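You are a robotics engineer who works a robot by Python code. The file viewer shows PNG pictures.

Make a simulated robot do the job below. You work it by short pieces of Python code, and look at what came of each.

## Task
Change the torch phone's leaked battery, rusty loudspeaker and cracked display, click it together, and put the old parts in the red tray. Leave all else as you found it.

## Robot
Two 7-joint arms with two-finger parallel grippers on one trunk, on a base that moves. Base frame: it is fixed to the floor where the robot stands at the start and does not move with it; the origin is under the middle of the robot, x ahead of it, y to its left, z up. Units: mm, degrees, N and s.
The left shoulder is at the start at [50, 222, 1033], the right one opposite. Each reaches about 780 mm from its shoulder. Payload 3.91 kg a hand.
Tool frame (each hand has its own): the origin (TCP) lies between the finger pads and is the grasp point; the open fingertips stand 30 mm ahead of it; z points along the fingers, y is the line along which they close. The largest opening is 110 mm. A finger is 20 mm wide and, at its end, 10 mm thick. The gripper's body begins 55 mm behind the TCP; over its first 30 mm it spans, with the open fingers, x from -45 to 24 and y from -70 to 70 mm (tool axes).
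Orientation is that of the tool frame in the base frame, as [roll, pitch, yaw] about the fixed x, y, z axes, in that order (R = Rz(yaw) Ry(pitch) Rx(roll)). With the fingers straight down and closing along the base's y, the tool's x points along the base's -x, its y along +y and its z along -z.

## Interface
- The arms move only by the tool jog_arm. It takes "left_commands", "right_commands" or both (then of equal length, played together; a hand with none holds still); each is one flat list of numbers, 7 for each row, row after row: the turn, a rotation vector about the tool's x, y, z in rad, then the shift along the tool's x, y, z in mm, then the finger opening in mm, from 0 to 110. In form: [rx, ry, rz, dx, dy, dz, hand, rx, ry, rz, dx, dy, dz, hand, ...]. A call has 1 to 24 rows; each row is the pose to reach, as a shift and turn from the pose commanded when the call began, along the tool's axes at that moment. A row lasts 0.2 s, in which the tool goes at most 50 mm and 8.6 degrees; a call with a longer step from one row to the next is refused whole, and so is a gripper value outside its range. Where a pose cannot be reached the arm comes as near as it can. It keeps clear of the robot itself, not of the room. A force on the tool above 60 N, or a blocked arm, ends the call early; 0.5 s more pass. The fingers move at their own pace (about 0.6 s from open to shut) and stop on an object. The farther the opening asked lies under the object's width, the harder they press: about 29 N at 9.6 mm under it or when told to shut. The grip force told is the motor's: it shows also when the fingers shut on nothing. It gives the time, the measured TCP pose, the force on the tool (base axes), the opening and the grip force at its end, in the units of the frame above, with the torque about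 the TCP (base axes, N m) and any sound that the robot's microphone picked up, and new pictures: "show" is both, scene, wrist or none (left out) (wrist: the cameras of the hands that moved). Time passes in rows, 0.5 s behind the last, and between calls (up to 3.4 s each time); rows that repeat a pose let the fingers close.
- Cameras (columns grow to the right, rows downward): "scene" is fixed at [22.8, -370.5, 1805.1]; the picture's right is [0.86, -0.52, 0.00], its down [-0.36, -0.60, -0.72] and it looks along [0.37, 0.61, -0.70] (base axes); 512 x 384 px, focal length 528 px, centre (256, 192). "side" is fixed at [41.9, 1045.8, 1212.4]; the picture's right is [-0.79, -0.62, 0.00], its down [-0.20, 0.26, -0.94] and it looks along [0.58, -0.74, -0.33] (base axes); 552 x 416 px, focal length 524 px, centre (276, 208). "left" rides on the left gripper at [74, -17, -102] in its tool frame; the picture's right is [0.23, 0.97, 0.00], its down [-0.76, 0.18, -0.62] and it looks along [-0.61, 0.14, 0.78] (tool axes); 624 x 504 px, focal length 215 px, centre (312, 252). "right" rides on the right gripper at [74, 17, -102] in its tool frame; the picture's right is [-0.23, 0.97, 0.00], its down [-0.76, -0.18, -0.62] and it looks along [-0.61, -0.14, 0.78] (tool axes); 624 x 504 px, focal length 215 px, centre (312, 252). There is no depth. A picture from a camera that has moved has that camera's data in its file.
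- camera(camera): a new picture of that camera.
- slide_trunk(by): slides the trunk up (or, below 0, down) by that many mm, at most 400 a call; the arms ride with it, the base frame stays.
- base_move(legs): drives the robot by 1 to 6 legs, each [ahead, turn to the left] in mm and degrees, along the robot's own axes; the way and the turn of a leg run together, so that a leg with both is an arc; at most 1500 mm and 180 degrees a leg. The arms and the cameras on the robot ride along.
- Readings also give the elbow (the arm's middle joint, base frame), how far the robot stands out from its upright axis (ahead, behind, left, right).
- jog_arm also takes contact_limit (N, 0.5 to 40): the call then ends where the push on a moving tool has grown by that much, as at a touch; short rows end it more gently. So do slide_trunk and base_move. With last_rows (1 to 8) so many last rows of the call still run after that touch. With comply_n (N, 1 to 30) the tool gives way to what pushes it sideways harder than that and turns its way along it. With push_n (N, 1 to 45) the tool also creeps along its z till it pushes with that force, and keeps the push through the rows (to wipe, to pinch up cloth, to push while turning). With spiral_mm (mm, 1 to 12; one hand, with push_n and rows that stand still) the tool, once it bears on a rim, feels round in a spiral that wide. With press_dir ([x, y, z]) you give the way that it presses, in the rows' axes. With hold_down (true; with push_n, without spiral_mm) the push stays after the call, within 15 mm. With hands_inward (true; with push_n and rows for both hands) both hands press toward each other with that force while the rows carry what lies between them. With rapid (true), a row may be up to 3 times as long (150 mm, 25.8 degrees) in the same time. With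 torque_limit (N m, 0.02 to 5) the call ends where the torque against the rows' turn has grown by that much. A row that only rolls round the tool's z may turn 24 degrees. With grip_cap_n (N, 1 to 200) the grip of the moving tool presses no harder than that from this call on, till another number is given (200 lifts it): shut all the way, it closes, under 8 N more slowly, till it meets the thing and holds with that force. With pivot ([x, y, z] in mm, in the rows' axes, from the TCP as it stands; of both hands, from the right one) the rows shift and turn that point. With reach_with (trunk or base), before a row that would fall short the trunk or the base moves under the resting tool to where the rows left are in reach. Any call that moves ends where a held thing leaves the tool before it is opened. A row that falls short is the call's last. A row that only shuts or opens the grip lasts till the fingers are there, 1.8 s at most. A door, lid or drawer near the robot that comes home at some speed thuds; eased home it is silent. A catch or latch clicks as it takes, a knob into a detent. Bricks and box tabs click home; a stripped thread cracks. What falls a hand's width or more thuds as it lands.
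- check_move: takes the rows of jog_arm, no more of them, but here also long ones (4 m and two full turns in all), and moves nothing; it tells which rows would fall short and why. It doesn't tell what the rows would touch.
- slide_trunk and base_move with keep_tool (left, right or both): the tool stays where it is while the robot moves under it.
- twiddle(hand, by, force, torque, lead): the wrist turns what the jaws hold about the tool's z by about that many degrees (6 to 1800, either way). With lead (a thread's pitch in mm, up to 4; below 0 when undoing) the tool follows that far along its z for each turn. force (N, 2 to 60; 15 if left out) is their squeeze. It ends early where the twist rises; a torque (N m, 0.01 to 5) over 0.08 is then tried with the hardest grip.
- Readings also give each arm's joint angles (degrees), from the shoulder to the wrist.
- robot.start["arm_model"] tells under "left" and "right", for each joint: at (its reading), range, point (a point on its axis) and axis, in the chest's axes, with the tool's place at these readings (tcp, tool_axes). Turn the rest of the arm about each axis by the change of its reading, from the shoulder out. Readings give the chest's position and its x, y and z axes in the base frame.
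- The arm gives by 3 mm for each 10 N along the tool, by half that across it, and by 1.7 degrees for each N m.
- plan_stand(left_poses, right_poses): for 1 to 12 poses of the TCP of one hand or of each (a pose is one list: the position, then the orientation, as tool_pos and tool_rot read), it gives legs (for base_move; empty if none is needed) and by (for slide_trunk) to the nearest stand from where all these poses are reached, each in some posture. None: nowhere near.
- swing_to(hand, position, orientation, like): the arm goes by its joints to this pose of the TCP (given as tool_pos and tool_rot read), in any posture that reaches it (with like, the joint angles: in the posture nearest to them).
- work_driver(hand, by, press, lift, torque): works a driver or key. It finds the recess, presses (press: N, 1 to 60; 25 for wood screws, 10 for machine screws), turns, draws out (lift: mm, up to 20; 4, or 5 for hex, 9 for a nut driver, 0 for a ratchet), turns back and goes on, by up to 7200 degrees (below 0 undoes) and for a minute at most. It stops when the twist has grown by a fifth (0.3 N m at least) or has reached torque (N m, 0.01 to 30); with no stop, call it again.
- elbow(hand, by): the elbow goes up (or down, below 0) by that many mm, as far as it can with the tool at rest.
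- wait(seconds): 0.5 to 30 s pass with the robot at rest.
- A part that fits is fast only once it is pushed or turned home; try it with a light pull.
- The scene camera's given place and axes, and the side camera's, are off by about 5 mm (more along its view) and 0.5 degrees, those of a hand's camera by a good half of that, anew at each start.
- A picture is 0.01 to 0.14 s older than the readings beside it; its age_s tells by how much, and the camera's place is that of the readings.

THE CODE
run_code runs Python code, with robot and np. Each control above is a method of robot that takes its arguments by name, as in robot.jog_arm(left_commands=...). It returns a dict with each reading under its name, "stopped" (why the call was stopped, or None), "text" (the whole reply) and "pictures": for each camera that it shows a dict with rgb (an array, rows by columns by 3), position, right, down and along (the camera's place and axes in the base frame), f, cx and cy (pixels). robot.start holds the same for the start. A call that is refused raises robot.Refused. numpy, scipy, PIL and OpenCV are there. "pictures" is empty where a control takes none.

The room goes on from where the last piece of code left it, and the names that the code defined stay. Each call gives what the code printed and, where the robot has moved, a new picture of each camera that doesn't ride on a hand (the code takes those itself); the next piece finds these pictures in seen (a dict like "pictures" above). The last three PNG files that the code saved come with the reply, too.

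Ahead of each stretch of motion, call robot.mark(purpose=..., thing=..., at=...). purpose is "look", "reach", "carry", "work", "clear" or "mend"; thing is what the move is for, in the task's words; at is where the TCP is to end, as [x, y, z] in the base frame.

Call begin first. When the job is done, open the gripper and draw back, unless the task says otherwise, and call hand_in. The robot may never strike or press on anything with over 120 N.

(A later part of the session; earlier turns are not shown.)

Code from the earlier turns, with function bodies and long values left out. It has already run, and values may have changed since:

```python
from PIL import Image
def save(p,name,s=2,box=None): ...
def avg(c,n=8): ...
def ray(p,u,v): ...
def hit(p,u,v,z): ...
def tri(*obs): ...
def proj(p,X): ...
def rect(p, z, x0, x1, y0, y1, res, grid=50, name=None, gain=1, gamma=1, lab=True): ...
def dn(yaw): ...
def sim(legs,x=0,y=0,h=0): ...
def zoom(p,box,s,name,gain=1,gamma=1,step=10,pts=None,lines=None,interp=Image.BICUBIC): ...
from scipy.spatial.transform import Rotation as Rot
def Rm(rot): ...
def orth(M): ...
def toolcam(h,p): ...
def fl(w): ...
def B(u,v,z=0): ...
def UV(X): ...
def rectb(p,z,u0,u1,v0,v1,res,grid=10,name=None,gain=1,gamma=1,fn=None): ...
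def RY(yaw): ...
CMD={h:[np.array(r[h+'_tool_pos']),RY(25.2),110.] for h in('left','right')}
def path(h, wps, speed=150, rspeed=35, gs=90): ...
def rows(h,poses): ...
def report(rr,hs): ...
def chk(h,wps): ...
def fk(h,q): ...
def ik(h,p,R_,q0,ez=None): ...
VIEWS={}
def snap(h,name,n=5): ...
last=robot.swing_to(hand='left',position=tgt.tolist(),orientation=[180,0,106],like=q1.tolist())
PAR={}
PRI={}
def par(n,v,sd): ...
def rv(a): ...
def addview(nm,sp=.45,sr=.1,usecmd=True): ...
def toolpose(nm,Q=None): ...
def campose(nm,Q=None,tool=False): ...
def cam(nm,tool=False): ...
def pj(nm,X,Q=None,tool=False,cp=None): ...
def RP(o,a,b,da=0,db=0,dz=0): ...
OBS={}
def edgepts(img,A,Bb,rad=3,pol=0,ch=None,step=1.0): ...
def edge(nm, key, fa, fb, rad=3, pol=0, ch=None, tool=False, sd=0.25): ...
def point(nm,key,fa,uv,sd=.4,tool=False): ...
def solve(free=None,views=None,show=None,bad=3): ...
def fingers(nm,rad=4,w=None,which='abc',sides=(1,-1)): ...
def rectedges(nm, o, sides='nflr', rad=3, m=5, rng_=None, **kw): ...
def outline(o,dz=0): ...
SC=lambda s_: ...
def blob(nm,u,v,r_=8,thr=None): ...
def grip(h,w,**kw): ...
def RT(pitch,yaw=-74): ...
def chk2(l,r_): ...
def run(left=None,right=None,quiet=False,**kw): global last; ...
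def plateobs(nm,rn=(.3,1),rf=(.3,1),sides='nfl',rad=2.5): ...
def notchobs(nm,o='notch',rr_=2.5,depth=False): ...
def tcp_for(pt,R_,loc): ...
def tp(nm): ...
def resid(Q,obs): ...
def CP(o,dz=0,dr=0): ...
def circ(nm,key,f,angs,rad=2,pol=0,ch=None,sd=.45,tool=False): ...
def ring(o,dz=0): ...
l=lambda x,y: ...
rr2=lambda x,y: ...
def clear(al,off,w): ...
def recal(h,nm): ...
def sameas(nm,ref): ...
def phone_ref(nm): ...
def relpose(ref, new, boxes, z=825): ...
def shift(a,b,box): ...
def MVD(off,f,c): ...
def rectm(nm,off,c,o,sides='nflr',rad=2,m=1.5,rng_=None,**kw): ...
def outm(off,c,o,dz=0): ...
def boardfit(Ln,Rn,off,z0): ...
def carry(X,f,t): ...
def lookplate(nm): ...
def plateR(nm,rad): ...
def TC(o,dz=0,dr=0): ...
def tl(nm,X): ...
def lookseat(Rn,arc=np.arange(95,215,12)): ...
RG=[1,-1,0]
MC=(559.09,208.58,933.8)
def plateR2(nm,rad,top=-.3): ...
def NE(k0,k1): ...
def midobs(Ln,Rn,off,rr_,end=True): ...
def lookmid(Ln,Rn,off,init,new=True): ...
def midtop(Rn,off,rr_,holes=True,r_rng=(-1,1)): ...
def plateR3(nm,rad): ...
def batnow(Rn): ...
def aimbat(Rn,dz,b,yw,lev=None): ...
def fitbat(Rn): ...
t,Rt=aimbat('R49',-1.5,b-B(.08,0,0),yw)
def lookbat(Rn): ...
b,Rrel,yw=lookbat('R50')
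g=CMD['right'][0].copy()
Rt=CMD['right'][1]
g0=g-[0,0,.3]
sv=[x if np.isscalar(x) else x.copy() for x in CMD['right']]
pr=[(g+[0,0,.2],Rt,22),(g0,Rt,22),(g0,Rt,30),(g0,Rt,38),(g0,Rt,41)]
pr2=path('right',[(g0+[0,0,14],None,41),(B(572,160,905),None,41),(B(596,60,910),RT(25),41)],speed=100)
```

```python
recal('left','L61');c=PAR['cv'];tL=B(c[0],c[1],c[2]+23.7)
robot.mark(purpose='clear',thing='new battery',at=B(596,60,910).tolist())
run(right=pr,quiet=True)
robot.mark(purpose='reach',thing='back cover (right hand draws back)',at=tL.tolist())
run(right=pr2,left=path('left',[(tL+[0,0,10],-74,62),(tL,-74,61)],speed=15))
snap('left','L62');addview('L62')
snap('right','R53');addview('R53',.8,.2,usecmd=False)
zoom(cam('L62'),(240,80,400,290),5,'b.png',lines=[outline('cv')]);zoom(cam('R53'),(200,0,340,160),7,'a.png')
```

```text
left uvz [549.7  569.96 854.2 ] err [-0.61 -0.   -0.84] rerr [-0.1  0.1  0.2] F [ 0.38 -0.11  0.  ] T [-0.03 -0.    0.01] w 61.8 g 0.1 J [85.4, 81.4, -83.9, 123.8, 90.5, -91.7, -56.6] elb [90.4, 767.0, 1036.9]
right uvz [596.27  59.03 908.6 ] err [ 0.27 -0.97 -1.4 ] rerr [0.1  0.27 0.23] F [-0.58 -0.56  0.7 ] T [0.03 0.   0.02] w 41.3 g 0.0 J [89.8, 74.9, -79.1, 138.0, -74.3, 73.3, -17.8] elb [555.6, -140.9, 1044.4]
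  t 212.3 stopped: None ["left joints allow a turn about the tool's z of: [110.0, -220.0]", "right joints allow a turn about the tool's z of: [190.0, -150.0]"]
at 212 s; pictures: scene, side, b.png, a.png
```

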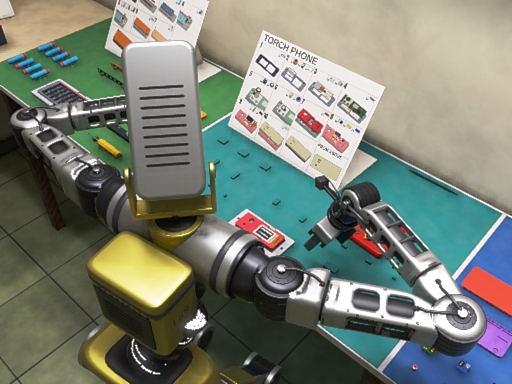

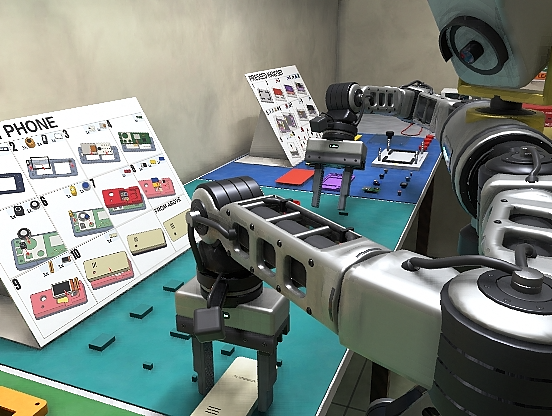

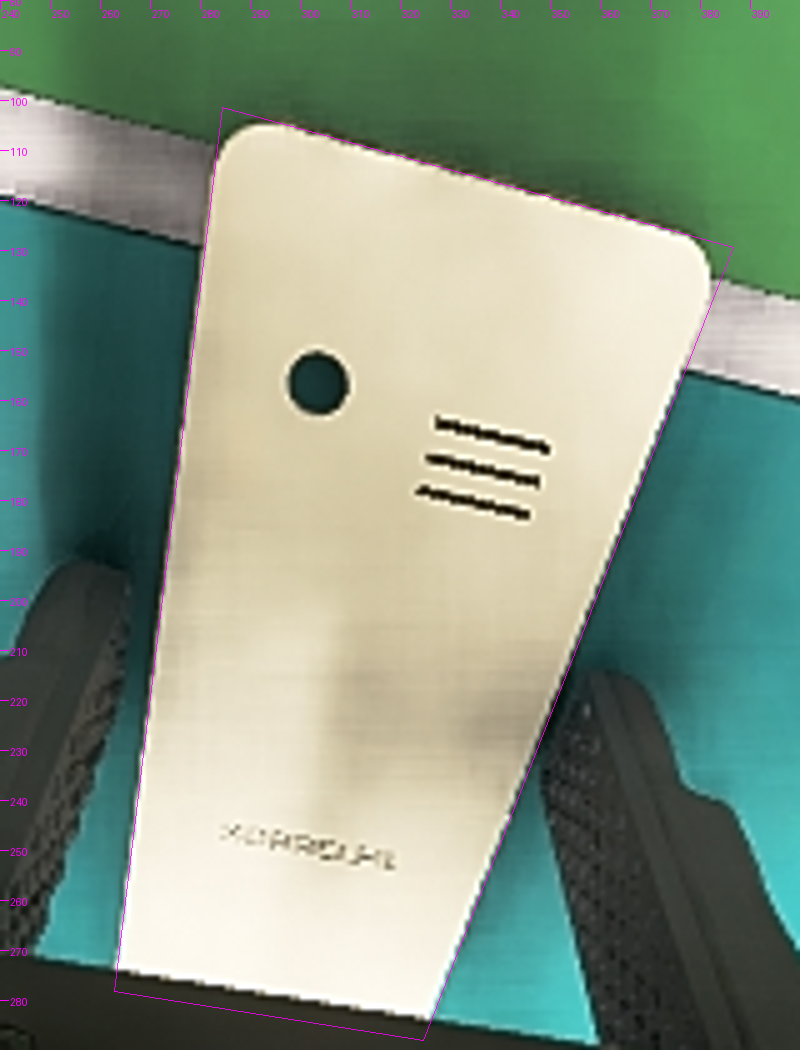

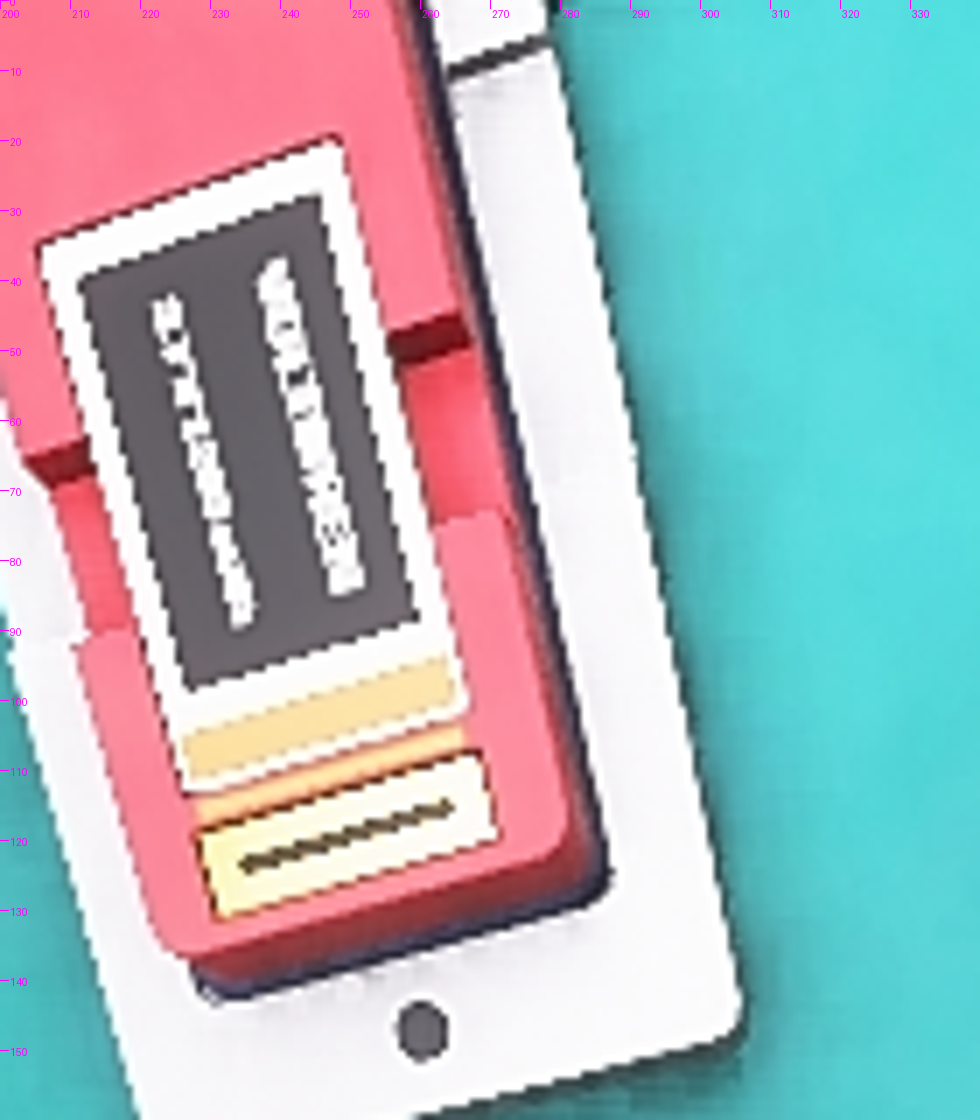

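```python
L=CMD['left']
run(left=[(L[0],L[1],54),(L[0],L[1],47),(L[0],L[1],42),(L[0],L[1],42)])
snap('left','L63');addview('L63')
print([shift('L4','L63',b_) for b_ in[(320,158,355,188),(280,240,325,260)]])
assert abs(last['left_gripper_width']-52.6)<1
tL=B(559.5,208.6,884)
pl=path('left',[(L[0]+[0,0,22],None,None),(B(551,530,903),None,None),(B(558,240,905),-73.8,None),(B(559.5,208.6,897),None,None),(tL,None,None)],speed=130)
txt=robot.check_move(left_commands=rows('left',pl))['text'];print(txt,len(pl))
assert 'every row is in reach' in txt
robot.mark(purpose='carry',thing='back cover',at=B(559.5,208.6,870.7).tolist())
run(left=pl)
a,R_=lookplate('L64');snap('right','R54')
zoom(cam('L64'),(255,80,400,220),7,'b.png');zoom(VIEWS['R54'],(190,20,330,170),7,'a.png')
```

```text
left uvz [549.72 570.06 854.1 ] err [-0.59  0.09 -0.94] rerr [-0.1  0.1  0.2] F [-0.26  0.18 -0.2 ] T [-0.01  0.01  0.02] w 53.1 g 27.5 J [85.4, 81.4, -83.8, 123.9, 90.4, -91.7, -56.6] elb [90.4, 767.0, 1036.9]
  t 213.4 stopped: None ["left joints allow a turn about the tool's z of: [110.0, -220.0]"]
[(array([-0.11,  0.02], dtype=float32), 0.815), (array([0.05, 0.01], dtype=float32), 0.909)]
every row is in reach 18
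left uvz [561.18 207.66 884.7 ] err [ 1.68 -0.94  0.7 ] rerr [-0.1  0.1 -0. ] F [ 0.01  0.41 -0.6 ] T [-0.02  0.03 -0.01] w 53.1 g 27.5 J [93.5, 10.8, -85.7, 115.0, 95.2, -92.9, 5.4] elb [408.2, 632.8, 1055.1]
  t 217.3 stopped: None ["left joints allow a turn about the tool's z of: [170.0, -170.0]"]
rms 0.18 n 4 []
rms 0.17 n 4 []
rms 0.17 n 4 []
L64 true [560.91 208.43 884.65] true-cmd [ 1.41 -0.17  0.65] rot [-0.03  0.06 -0.02]
at 217 s; pictures: scene, side, b.png, a.png
```

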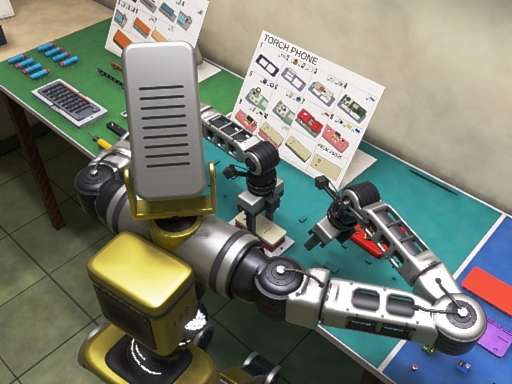

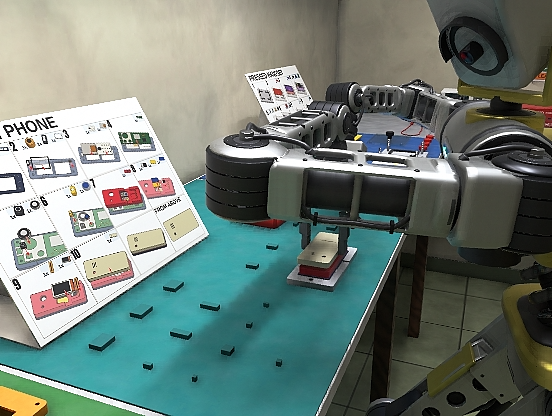

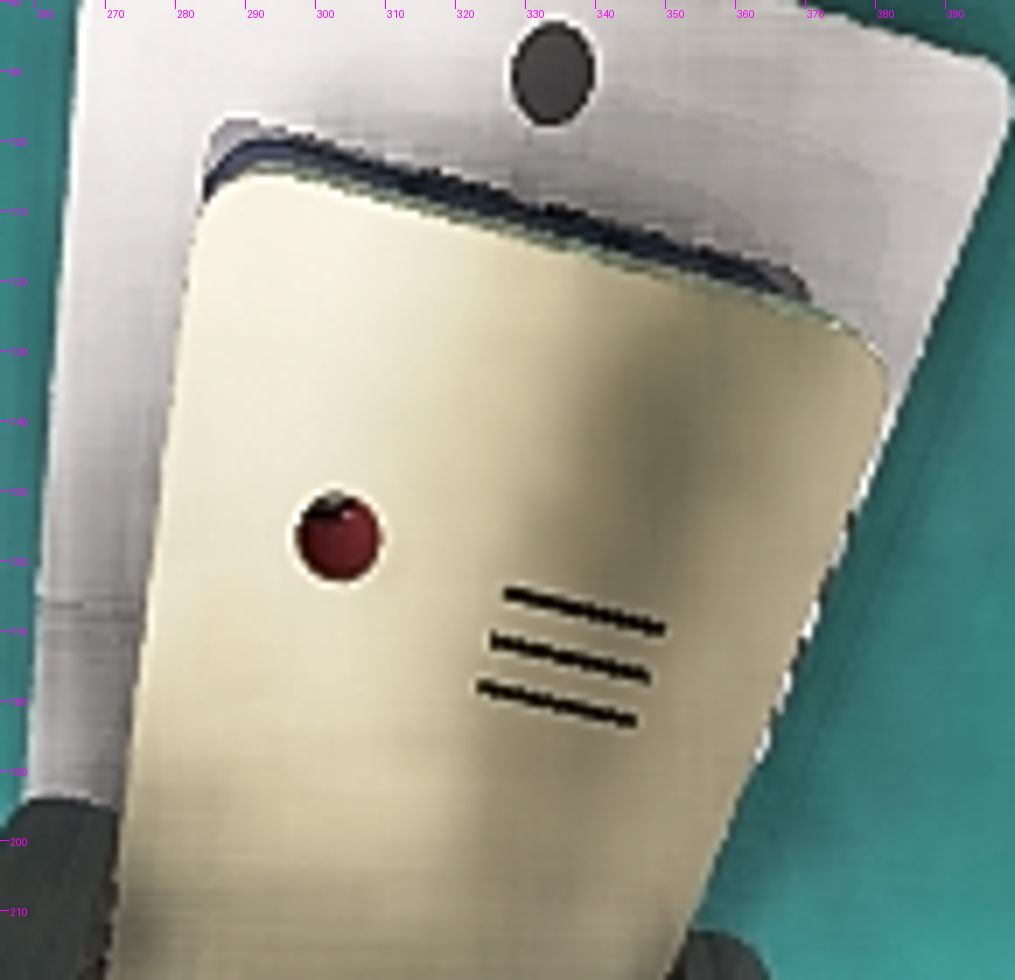

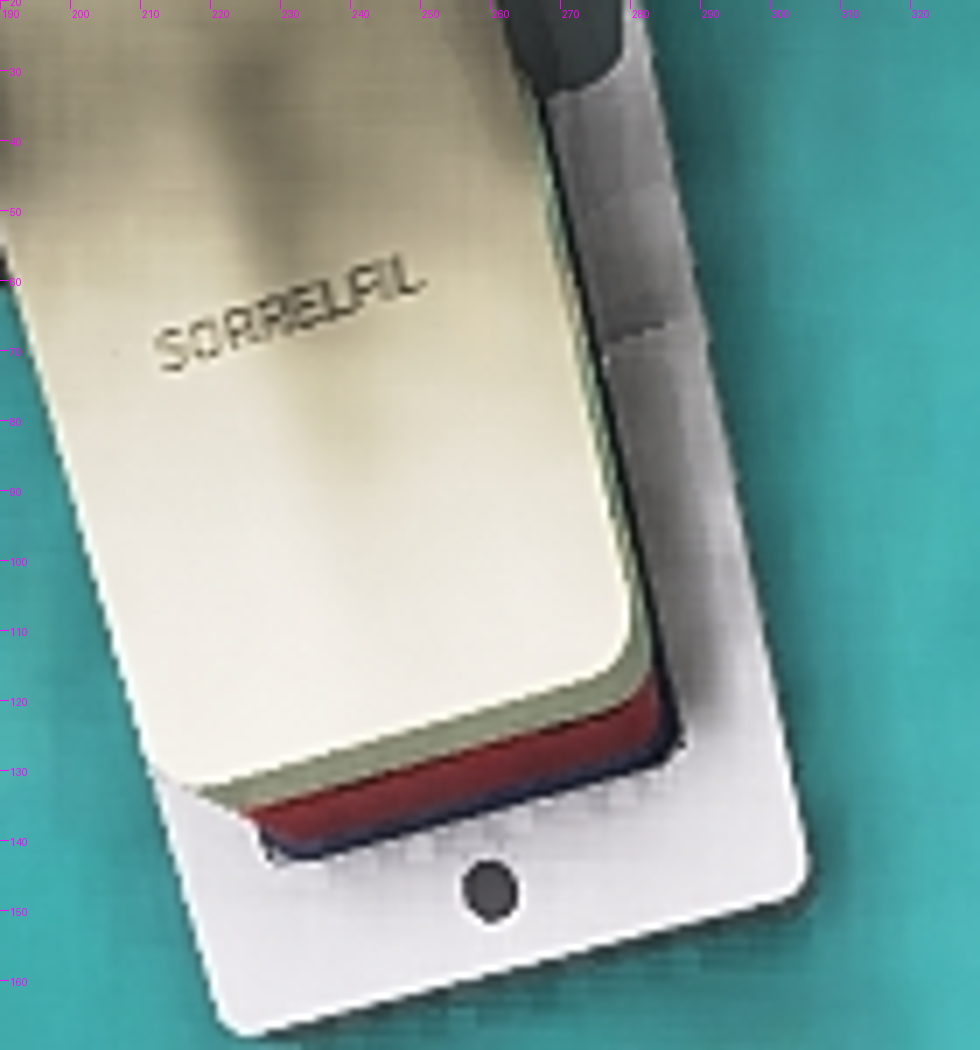

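```python
addview('R54',.8,.2,usecmd=False)
def plateR4(nm,rad,nt=-.55):
    rectedges(nm,'plate','nf',rad=rad,rng_={'n':(-1,nt),'f':(-1,0)},ch=[1,0,0]);rectedges(nm,'plate','r',rad=min(rad,1.5),ch=[1,0,0])
    u,v=pj(nm,SC(-1)(PAR));point(nm,'scr-1',SC(-1),blob(nm,u,v,7),.25)
for it in range(3):
    plateR4('R53',2.5 if it==0 else 1.5,-.3);plateR4('R54',2.5 if it==0 else 1.5,-.8);solve(free=['v_R53','v_R54'],views=['R53','R54'],show=[])
tp('R53');tp('R54')
par('mn2',PAR['mn'],[1,1,.1,.05,.05,.4])
for it in range(3):
    rectm('R53','mn2',MC,'mid2','n',1.5,m=6,ch=RG,rng_={'n':(-1,-.5)});rectm('R53','mn2',MC,'mid2','f',1.2,m=6,ch=[1,0,0],rng_={'f':(-1,-.5)});rectm('R53','mn2',MC,'mid2','f',1.2,m=6,ch=[1,0,0],rng_={'f':(-.1,.3)});rectm('R53','mn2',MC,'mid2','r',1.3,m=6,ch=[1,0,0])
    rectm('R53','mn2',MC,'pk','l',1,m=1.5,ch=[1,0,0],pol=0)
    OBS.pop(('R53','mpkl-1'),None)
    solve(free=['mn2'],views=['R53'],show=None if it==2 else [])
mcn=np.array(MC)+PAR['mn2'][:3];print('mid',mcn,.11+PAR['mn2'][5])
cc=UV(carry(B(*PAR['cover'][:3]),toolpose('L4'),toolpose('L64')));dy=np.degrees(Rot.from_matrix(toolpose('L64')[1]@toolpose('L4')[1].T).as_rotvec());print('cover carried',cc,PAR['cover'][3]+dy[2],UV(dy))
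par('cv2',[*cc,PAR['cover'][3]+dy[2],27.05,62.92],[1,1,1,.5,.1,.15])
def covobs(Ln,Rn,o,rr_):
    rectedges(Ln,o,'nf',rad=rr_,m=8,rng_={'n':(.25,1),'f':(.25,1)},ch=[1,0,-1]);rectedges(Ln,o,'l',rad=1,m=8,ch=[1,1,1])
    rectedges(Rn,o,'n',rad=rr_,m=8,rng_={'n':(-1,-.4)},ch=[1,0,0]);rectedges(Rn,o,'f',rad=1,m=8,rng_={'f':(-1,-.4)},ch=[1,1,1]);rectedges(Rn,o,'r',rad=1.3,m=8,ch=[1,1,1])
for it in range(3):
    covobs('L64','R54','cv2',1.5);solve(free=['cv2'],views=['L64','R54'],show=None if it==2 else [])
zoom(cam('R53'),(190,20,330,170),7,'a.png',lines=[outm('mn2',MC,'mid2'),outline('plate')]);zoom(cam('R54'),(190,20,330,170),7,'b.png',lines=[outline('cv2'),outline('cv2',-8.8)]);zoom(cam('L64'),(255,80,400,220),7,'c.png',lines=[outline('cv2')])
```

```text
rms 0.36 n 8 []
rms 0.35 n 8 []
rms 0.35 n 8 []
R53 true [595.94  59.79 908.55] true-cmd [-0.06 -0.21 -1.45] rot [0.16 0.31 0.22]
R54 true [596.08  59.77 908.7 ] true-cmd [ 0.08 -0.23 -1.3 ] rot [0.08 0.31 0.18]
rms 1.01 n 8 []
rms 1.13 n 8 []
rms 1.13 n 8 []
  mn2 [  1.11  -0.29 -87.47  -0.04  -0.02  -0.71] +- [0.12 0.15 0.1  0.05 0.05 0.17]
mid [560.2  208.29 846.33] -0.5971352336639638
cover carried [560.95 208.42 861.33] 0.1982258325445132 [-0.11 -0.    0.05]
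rms 0.45 n 13 []
rms 0.45 n 13 []
rms 0.45 n 13 []
  cv2 [561.05 208.3  861.51   0.22  27.1   62.91] +- [0.09 0.08 0.35 0.14 0.08 0.1 ]
at 217 s; pictures: a.png, b.png, c.png
```

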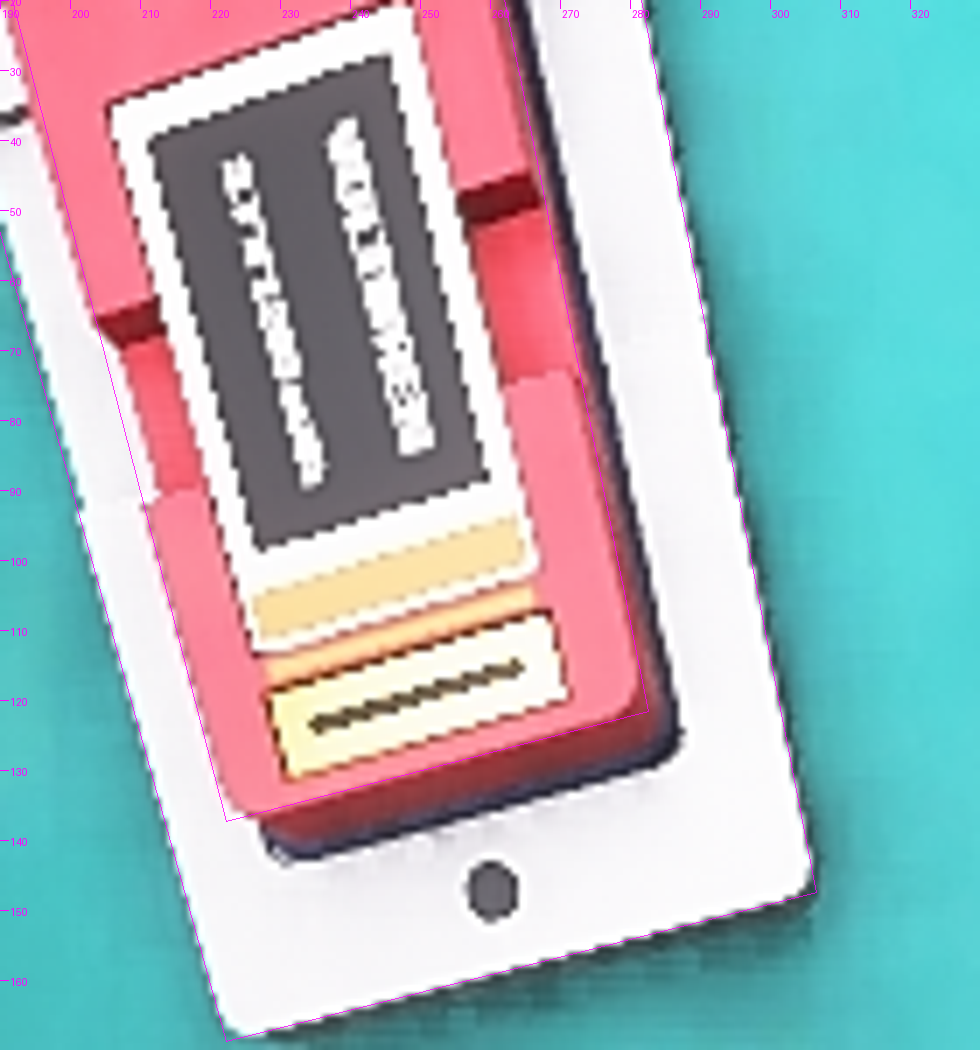

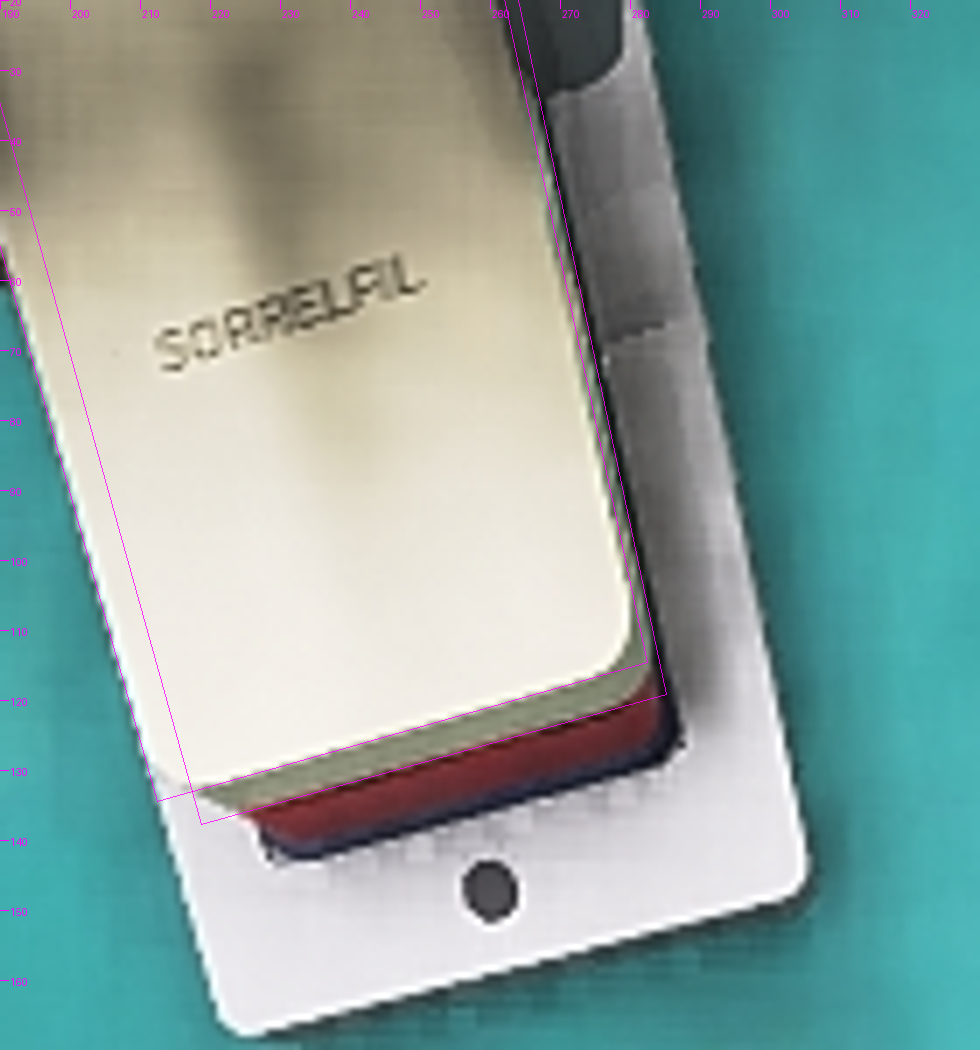

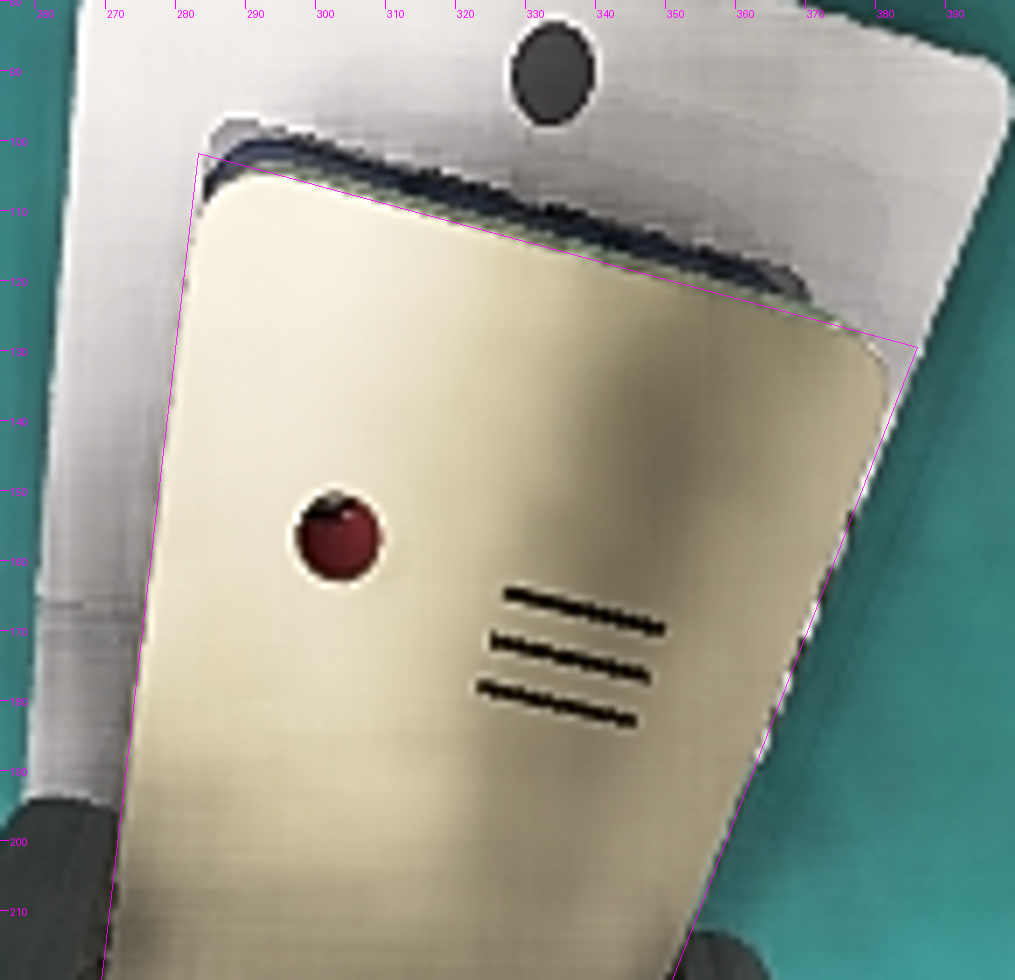

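```python
for k in[k for k in OBS if k[0]=='R53' and k[1][:2]=='mm']:del OBS[k]
par('mn2',PAR['mn'],[1,1,.1,.05,.05,.6]);par('bt',[558.98,189.7,933.8,.11,16.84,26.26],[.15,.2,.001,.001,.3,.3]);par('mw',[0],[.4])
for it in range(3):
    for k,r_ in enumerate([(-.9,-.5),(-.1,.3)]): edge('R53','mn%d'%k,MVD('mn2',lambda Q,r_=r_:RP('mid2',-1,r_[0],Q['mw'][0])(Q),MC),MVD('mn2',lambda Q,r_=r_:RP('mid2',-1,r_[1],Q['mw'][0])(Q),MC),1.5,ch=RG)
    rectm('R53','mn2',MC,'mid2','r',1.3,m=6,ch=[1,0,0])
    rectm('R53','mn2',MC,'bt','nfl',1.3,m=1.5,ch=[0,1,1])
    solve(free=['mn2','bt','mw'],views=['R53'],show=None if it==2 else [],bad=1.5)
mcn=np.array(MC)+PAR['mn2'][:3];print('mid',mcn,.11+PAR['mn2'][5])
zoom(cam('R53'),(190,10,310,150),8,'a.png',lines=[outm('mn2',MC,'mid2'),outm('mn2',MC,'bt')])
for k in ['R49','R50']: tp(k)
```

```text
rms 0.28 n 10 []
rms 0.29 n 10 []
rms 0.29 n 10 []
  mn2 [  0.19  -0.35 -87.47  -0.04  -0.02   0.43] +- [0.17 0.13 0.1  0.05 0.05 0.16]
  bt [558.95 189.56 933.8    0.11  16.9   25.95] +- [0.14 0.17 0.   0.   0.09 0.2 ]
  mw [0.13] +- [0.18]
mid [559.28 208.23 846.33] 0.5426811129013558
R49 true [560.07 183.   880.16] true-cmd [ 0.52 -0.35  0.03] rot [-0.18  0.09  0.26]
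R50 true [559.72 183.55 874.06] true-cmd [0.16 0.24 0.36] rot [-0.19  0.19  0.48]
at 217 s; pictures: a.png
```

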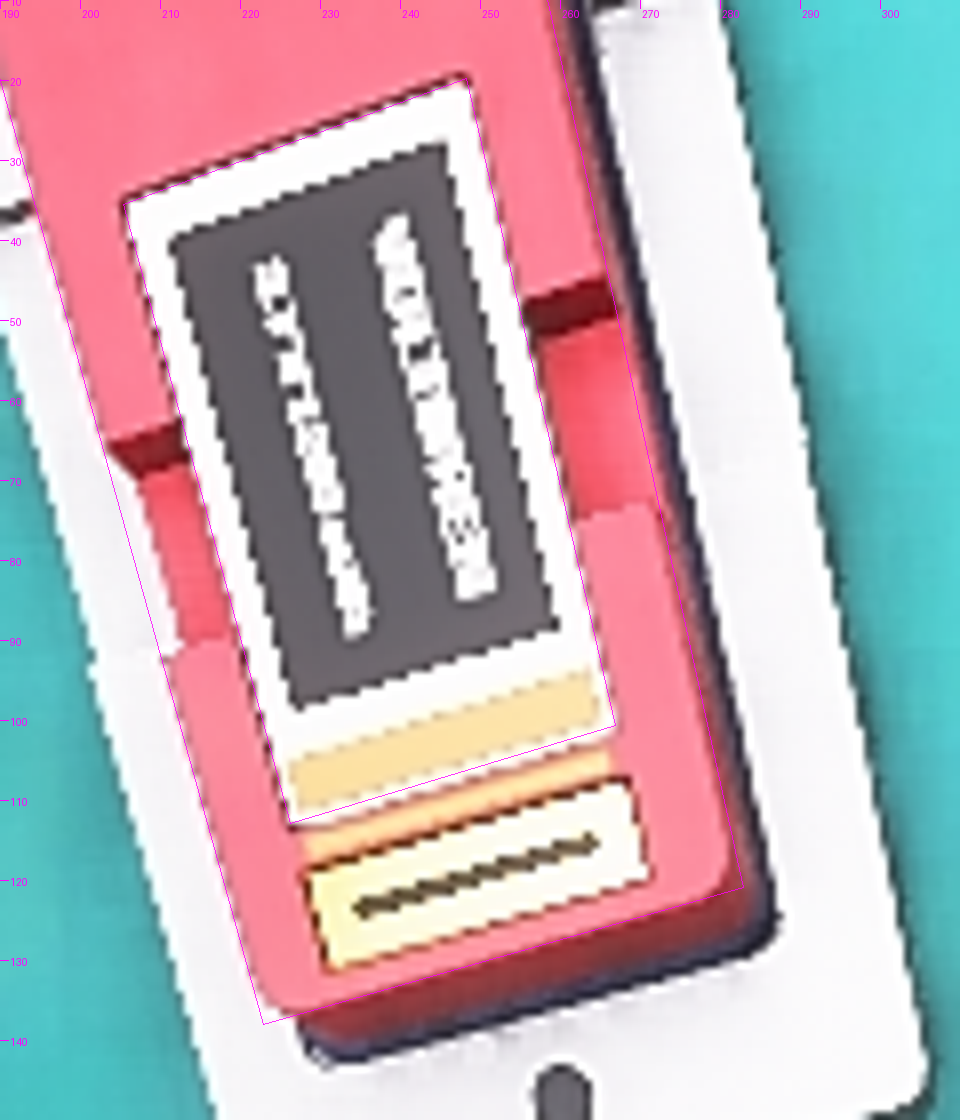

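```python
recal('left','L64')
RL=rv([0,0,.26])@CMD['left'][1];t=CMD['left'][0]+B(-1.6,-.05,-5.0)
robot.mark(purpose='carry',thing='back cover',at=(t-[0,0,9]).tolist())
run(left=path('left',[(t+[0,0,2.5],RL,None),(t,RL,None)],speed=6),contact_limit=3)
def lookcov(Ln,Rn,o):
    lookplate(Ln);snap('right',Rn);sameas(Rn,'R54');PRI['v_'+Rn]=(PAR['v_'+Rn].copy(),np.array([.5,.5,.5,.1,.1,.1]))
    for it in range(2): plateR4(Rn,1.5,-.8);solve(free=['v_'+Rn],views=[Rn],show=[])
    cc=UV(carry(B(*PAR['cv2'][:3]),toolpose('L64'),toolpose(Ln)));dy=np.degrees(Rot.from_matrix(toolpose(Ln)[1]@toolpose('L64')[1].T).as_rotvec());print('cover carried',cc,PAR['cv2'][3]+dy[2])
    par(o,[*cc,PAR['cv2'][3]+dy[2],*PAR['cv2'][4:]],[1,1,1,.5,.01,.01])
    for it in range(2):
        covobs(Ln,Rn,o,1.5);solve(free=[o],views=[Ln,Rn],show=None if it else [])
    zoom(cam(Rn),(190,20,330,170),7,'a.png');zoom(cam(Ln),(255,80,400,220),7,'b.png')
lookcov('L65','R55','cv3')
```

```text
left uvz [559.87 207.83 879.5 ] err [ 0.56 -0.55 -0.15] rerr [-0.1   0.1   0.14] F [-0.78 -0.19 -0.4 ] T [-0.01 -0.03  0.  ] w 53.1 g 28.1 J [93.0, 10.9, -86.2, 115.5, 94.6, -92.5, 6.3] elb [410.2, 634.3, 1057.4]
  t 218.8 stopped: None ["left joints allow a turn about the tool's z of: [170.0, -200.0]"]
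rms 0.2 n 4 []
rms 0.22 n 4 []
rms 0.22 n 4 []
L65 true [559.09 208.46 879.83] true-cmd [-0.22  0.08  0.18] rot [-0.04  0.07  0.15]
rms 0.32 n 4 []
rms 0.32 n 4 []
cover carried [559.22 208.33 856.69] 0.6465893616610833
rms 0.65 n 14 []
rms 0.63 n 14 []
  cv3 [558.93 208.31 856.56   0.49  27.1   62.91] +- [0.06 0.06 0.21 0.09 0.01 0.01]
at 219 s; pictures: scene, side, a.png, b.png
```

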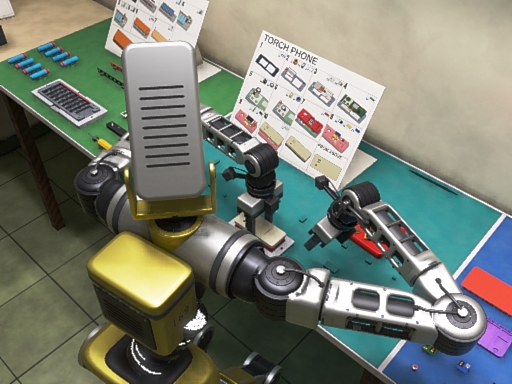

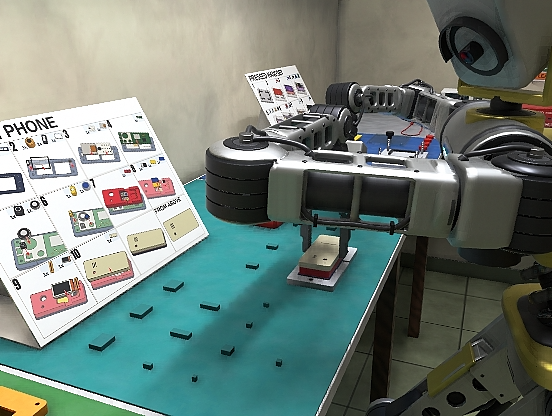

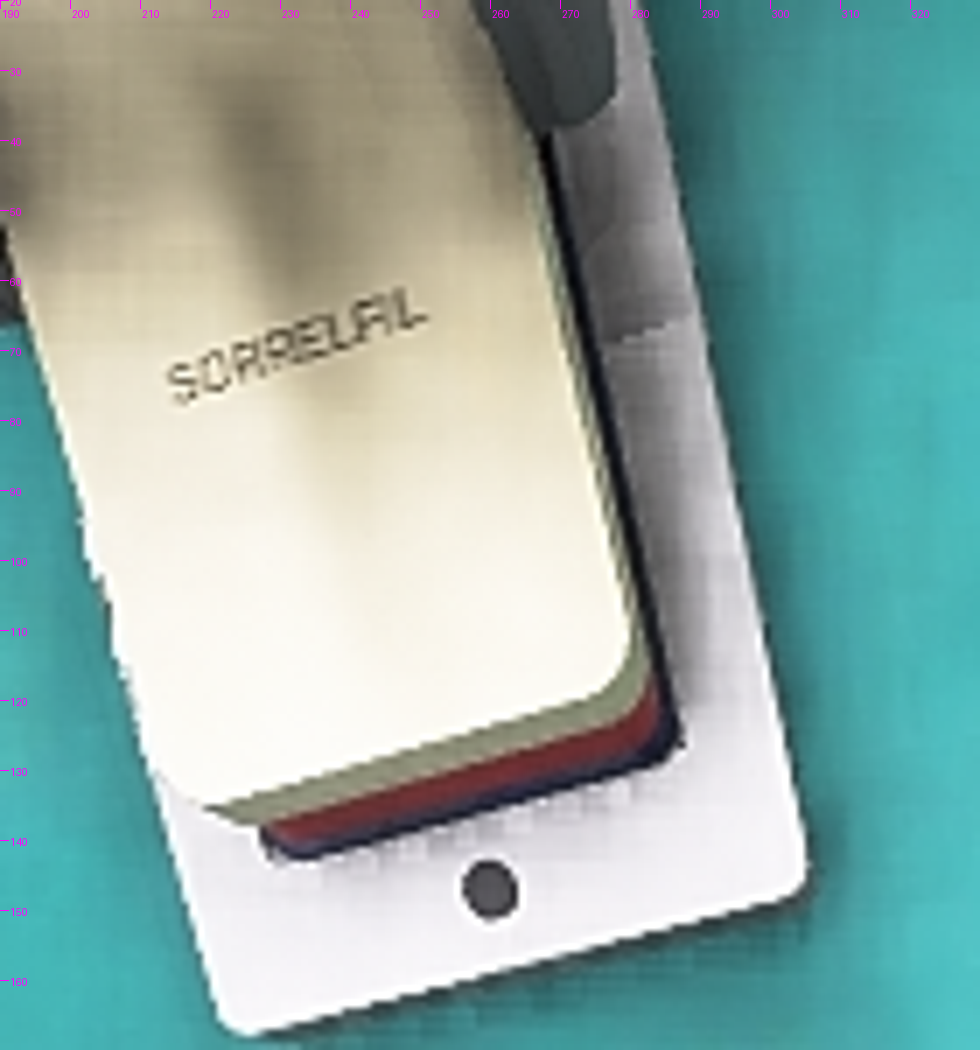

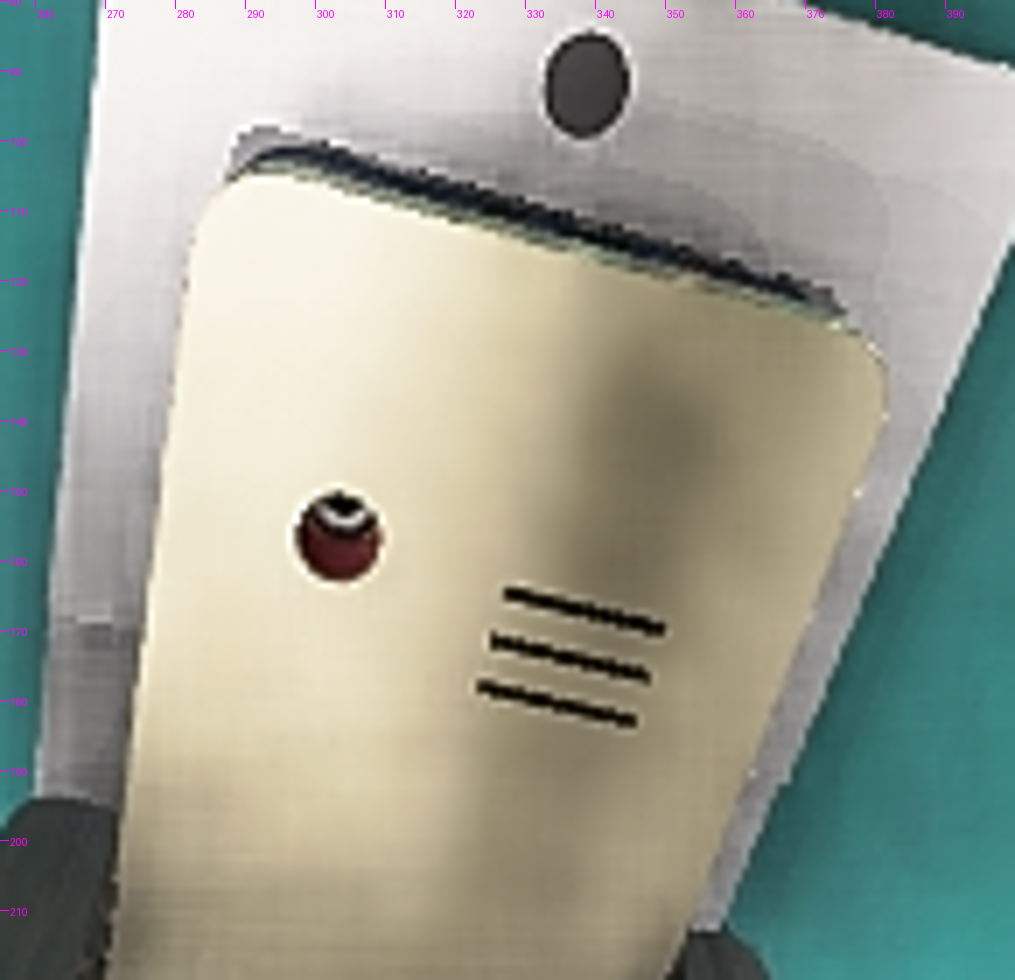

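```python
recal('left','L65');RL=CMD['left'][1]
t=CMD['left'][0]+B(.22,0,-11.5)
robot.mark(purpose='work',thing='back cover',at=(t+[0,0,2.2]).tolist())
run(left=path('left',[(t+[0,0,11],RL,None),(t,RL,None)],speed=6),contact_limit=5)
lookcov('L66','R56','cv4')
print([shift('L4','L66',b_) for b_ in[(294,147,312,166),(320,158,355,188)]])
```

```text
left uvz [559.41 207.65 871.3 ] err [ 0.1  -0.81 -0.5 ] rerr [-0.1   0.1   0.14] F [ 0.4  -0.43  0.8 ] T [-0.03 -0.   -0.03] w 53.1 g 28.0 J [92.0, 10.9, -87.2, 115.7, 93.2, -91.8, 6.3] elb [407.2, 633.4, 1051.0]
  t 221.9 stopped: stopped in row 12 (left hand): the force on the tool changed by as much as was asked; the commanded pose now lies on the row's line, as far along as the tool got ["left joints allow a turn about the tool's z of: [170.0, -200.0]", 'heard: snap', "stopped in row 12 (left hand): the force on the tool changed by as much as was asked; the commanded pose now lies on the row's line, as far along as the tool got"]
rms 0.28 n 4 []
rms 0.27 n 4 []
rms 0.27 n 4 []
L66 true [559.06 208.49 870.74] true-cmd [-0.25  0.03 -1.06] rot [-0.07  0.06  0.12]
rms 0.4 n 4 []
rms 0.4 n 4 []
cover carried [559.19 208.35 847.59] 0.619499932121695
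rms 0.46 n 14 []
rms 0.44 n 14 []
  cv4 [559.09 208.37 847.22   0.64  27.1   62.9 ] +- [0.06 0.07 0.22 0.1  0.01 0.01]
[(array([ 0.09, -0.18], dtype=float32), 0.963), (array([0.03, 0.06], dtype=float32), 0.98)]
at 222 s; pictures: scene, side, a.png, b.png
```

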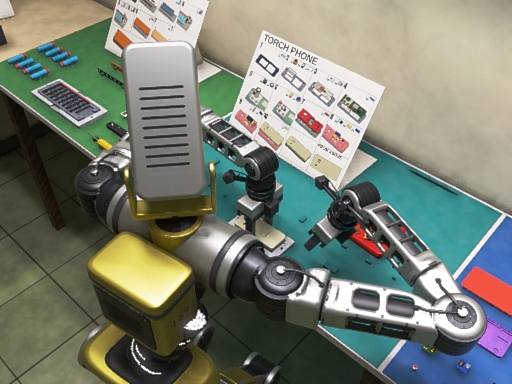

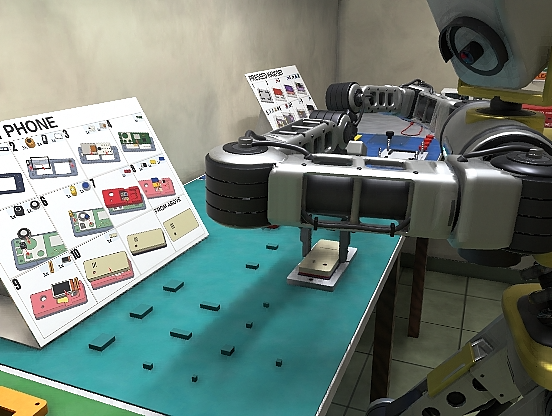

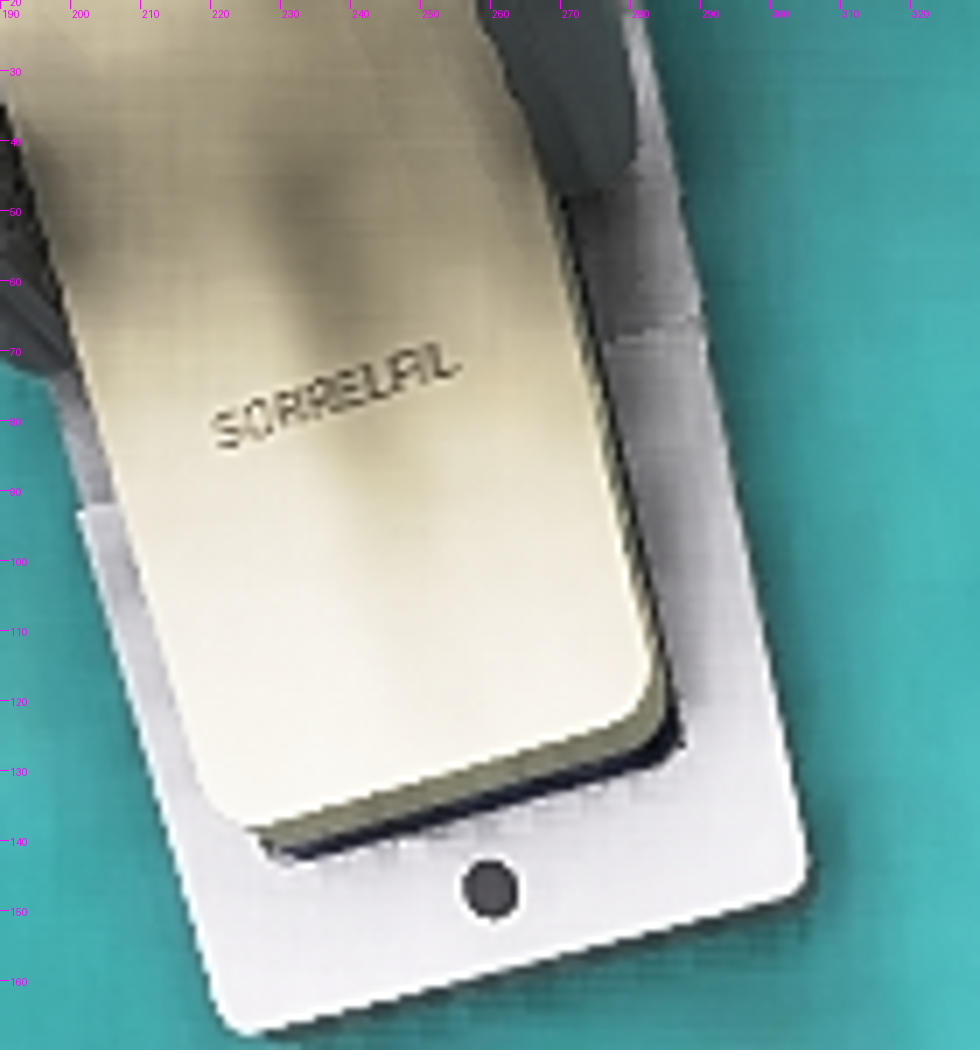

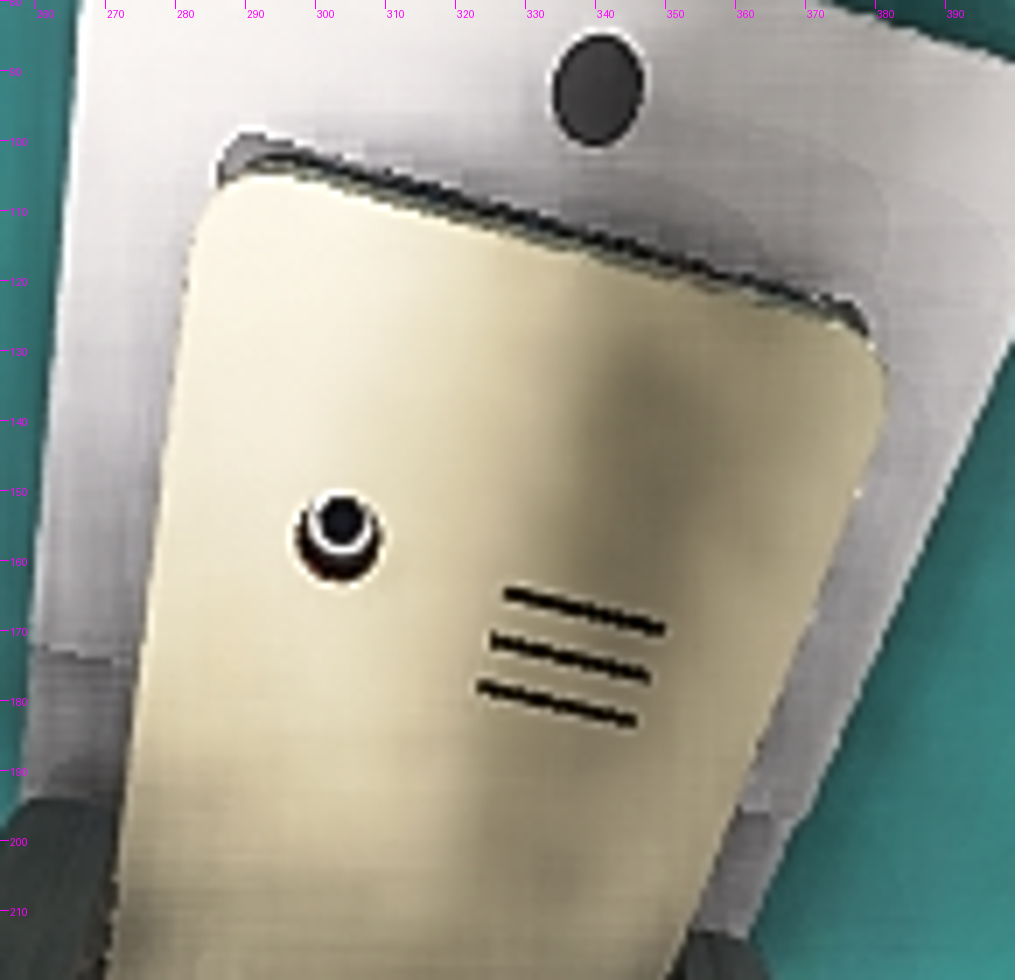

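```python
recal('left','L66');g=CMD['left'][0].copy();RL=CMD['left'][1]
robot.mark(purpose='work',thing='back cover',at=g.tolist())
run(left=[(g-[0,0,z],RL,42) for z in(1.5,3,4.5,4.5)])
run(left=[(g+[0,0,z],RL,42) for z in(-2.2,-.3,.9,1.4)])
lookcov('L67','R57','cv5')
print([shift('L66','L67',b_) for b_ in[(297,149,309,163),(320,158,355,188),(330,82,350,103)]])
zoom(cam('L66'),(290,143,316,170),20,'c.png');I=Image.open('c.png');zoom(cam('L67'),(290,143,316,170),20,'c.png');J=Image.open('c.png').copy()
zoom(cam('L66'),(290,143,316,170),20,'c.png');I=Image.open('c.png').copy();W=Image.new('RGB',(1040,540));W.paste(I,(0,0));W.paste(J,(520,0));W.save('c.png')
```

```text
left uvz [559.41 207.65 871.2 ] err [ 0.35 -0.84  4.96] rerr [-0.2  -0.    0.14] F [-0.86  0.98 13.1 ] T [ 0.02  0.07 -0.02] w 53.1 g 28.2 J [91.9, 10.9, -87.3, 115.7, 93.1, -91.8, 6.3] elb [407.2, 634.3, 1049.8]
  t 222.7 stopped: None ["left joints allow a turn about the tool's z of: [170.0, -160.0]"]
left uvz [560.11 207.55 871.5 ] err [ 1.05 -0.94 -0.64] rerr [-0.    0.    0.14] F [-0.29  0.81 -1.7 ] T [-0.01  0.01  0.01] w 53.1 g 28.0 J [92.0, 10.9, -87.1, 115.7, 93.3, -91.9, 6.3] elb [411.0, 634.8, 1048.7]
  t 223.7 stopped: None ["left joints allow a turn about the tool's z of: [170.0, -200.0]"]
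rms 0.32 n 4 []
rms 0.31 n 4 []
rms 0.31 n 4 []
L67 true [558.96 208.5  871.23] true-cmd [-0.1   0.01 -0.9 ] rot [-0.02  0.03  0.12]
rms 0.35 n 4 []
rms 0.35 n 4 []
cover carried [559.1  208.37 848.09] 0.6180300828750734
rms 0.51 n 14 []
rms 0.56 n 14 []
  cv5 [558.94 208.39 847.71   0.59  27.1   62.9 ] +- [0.07 0.07 0.22 0.1  0.01 0.01]
[(array([-0.03, -0.03], dtype=float32), 0.992), (array([0.01, 0.01], dtype=float32), 0.999), (array([-0.03,  0.11], dtype=float32), 0.991)]
at 224 s; pictures: scene, side, a.png, b.png, c.png
```

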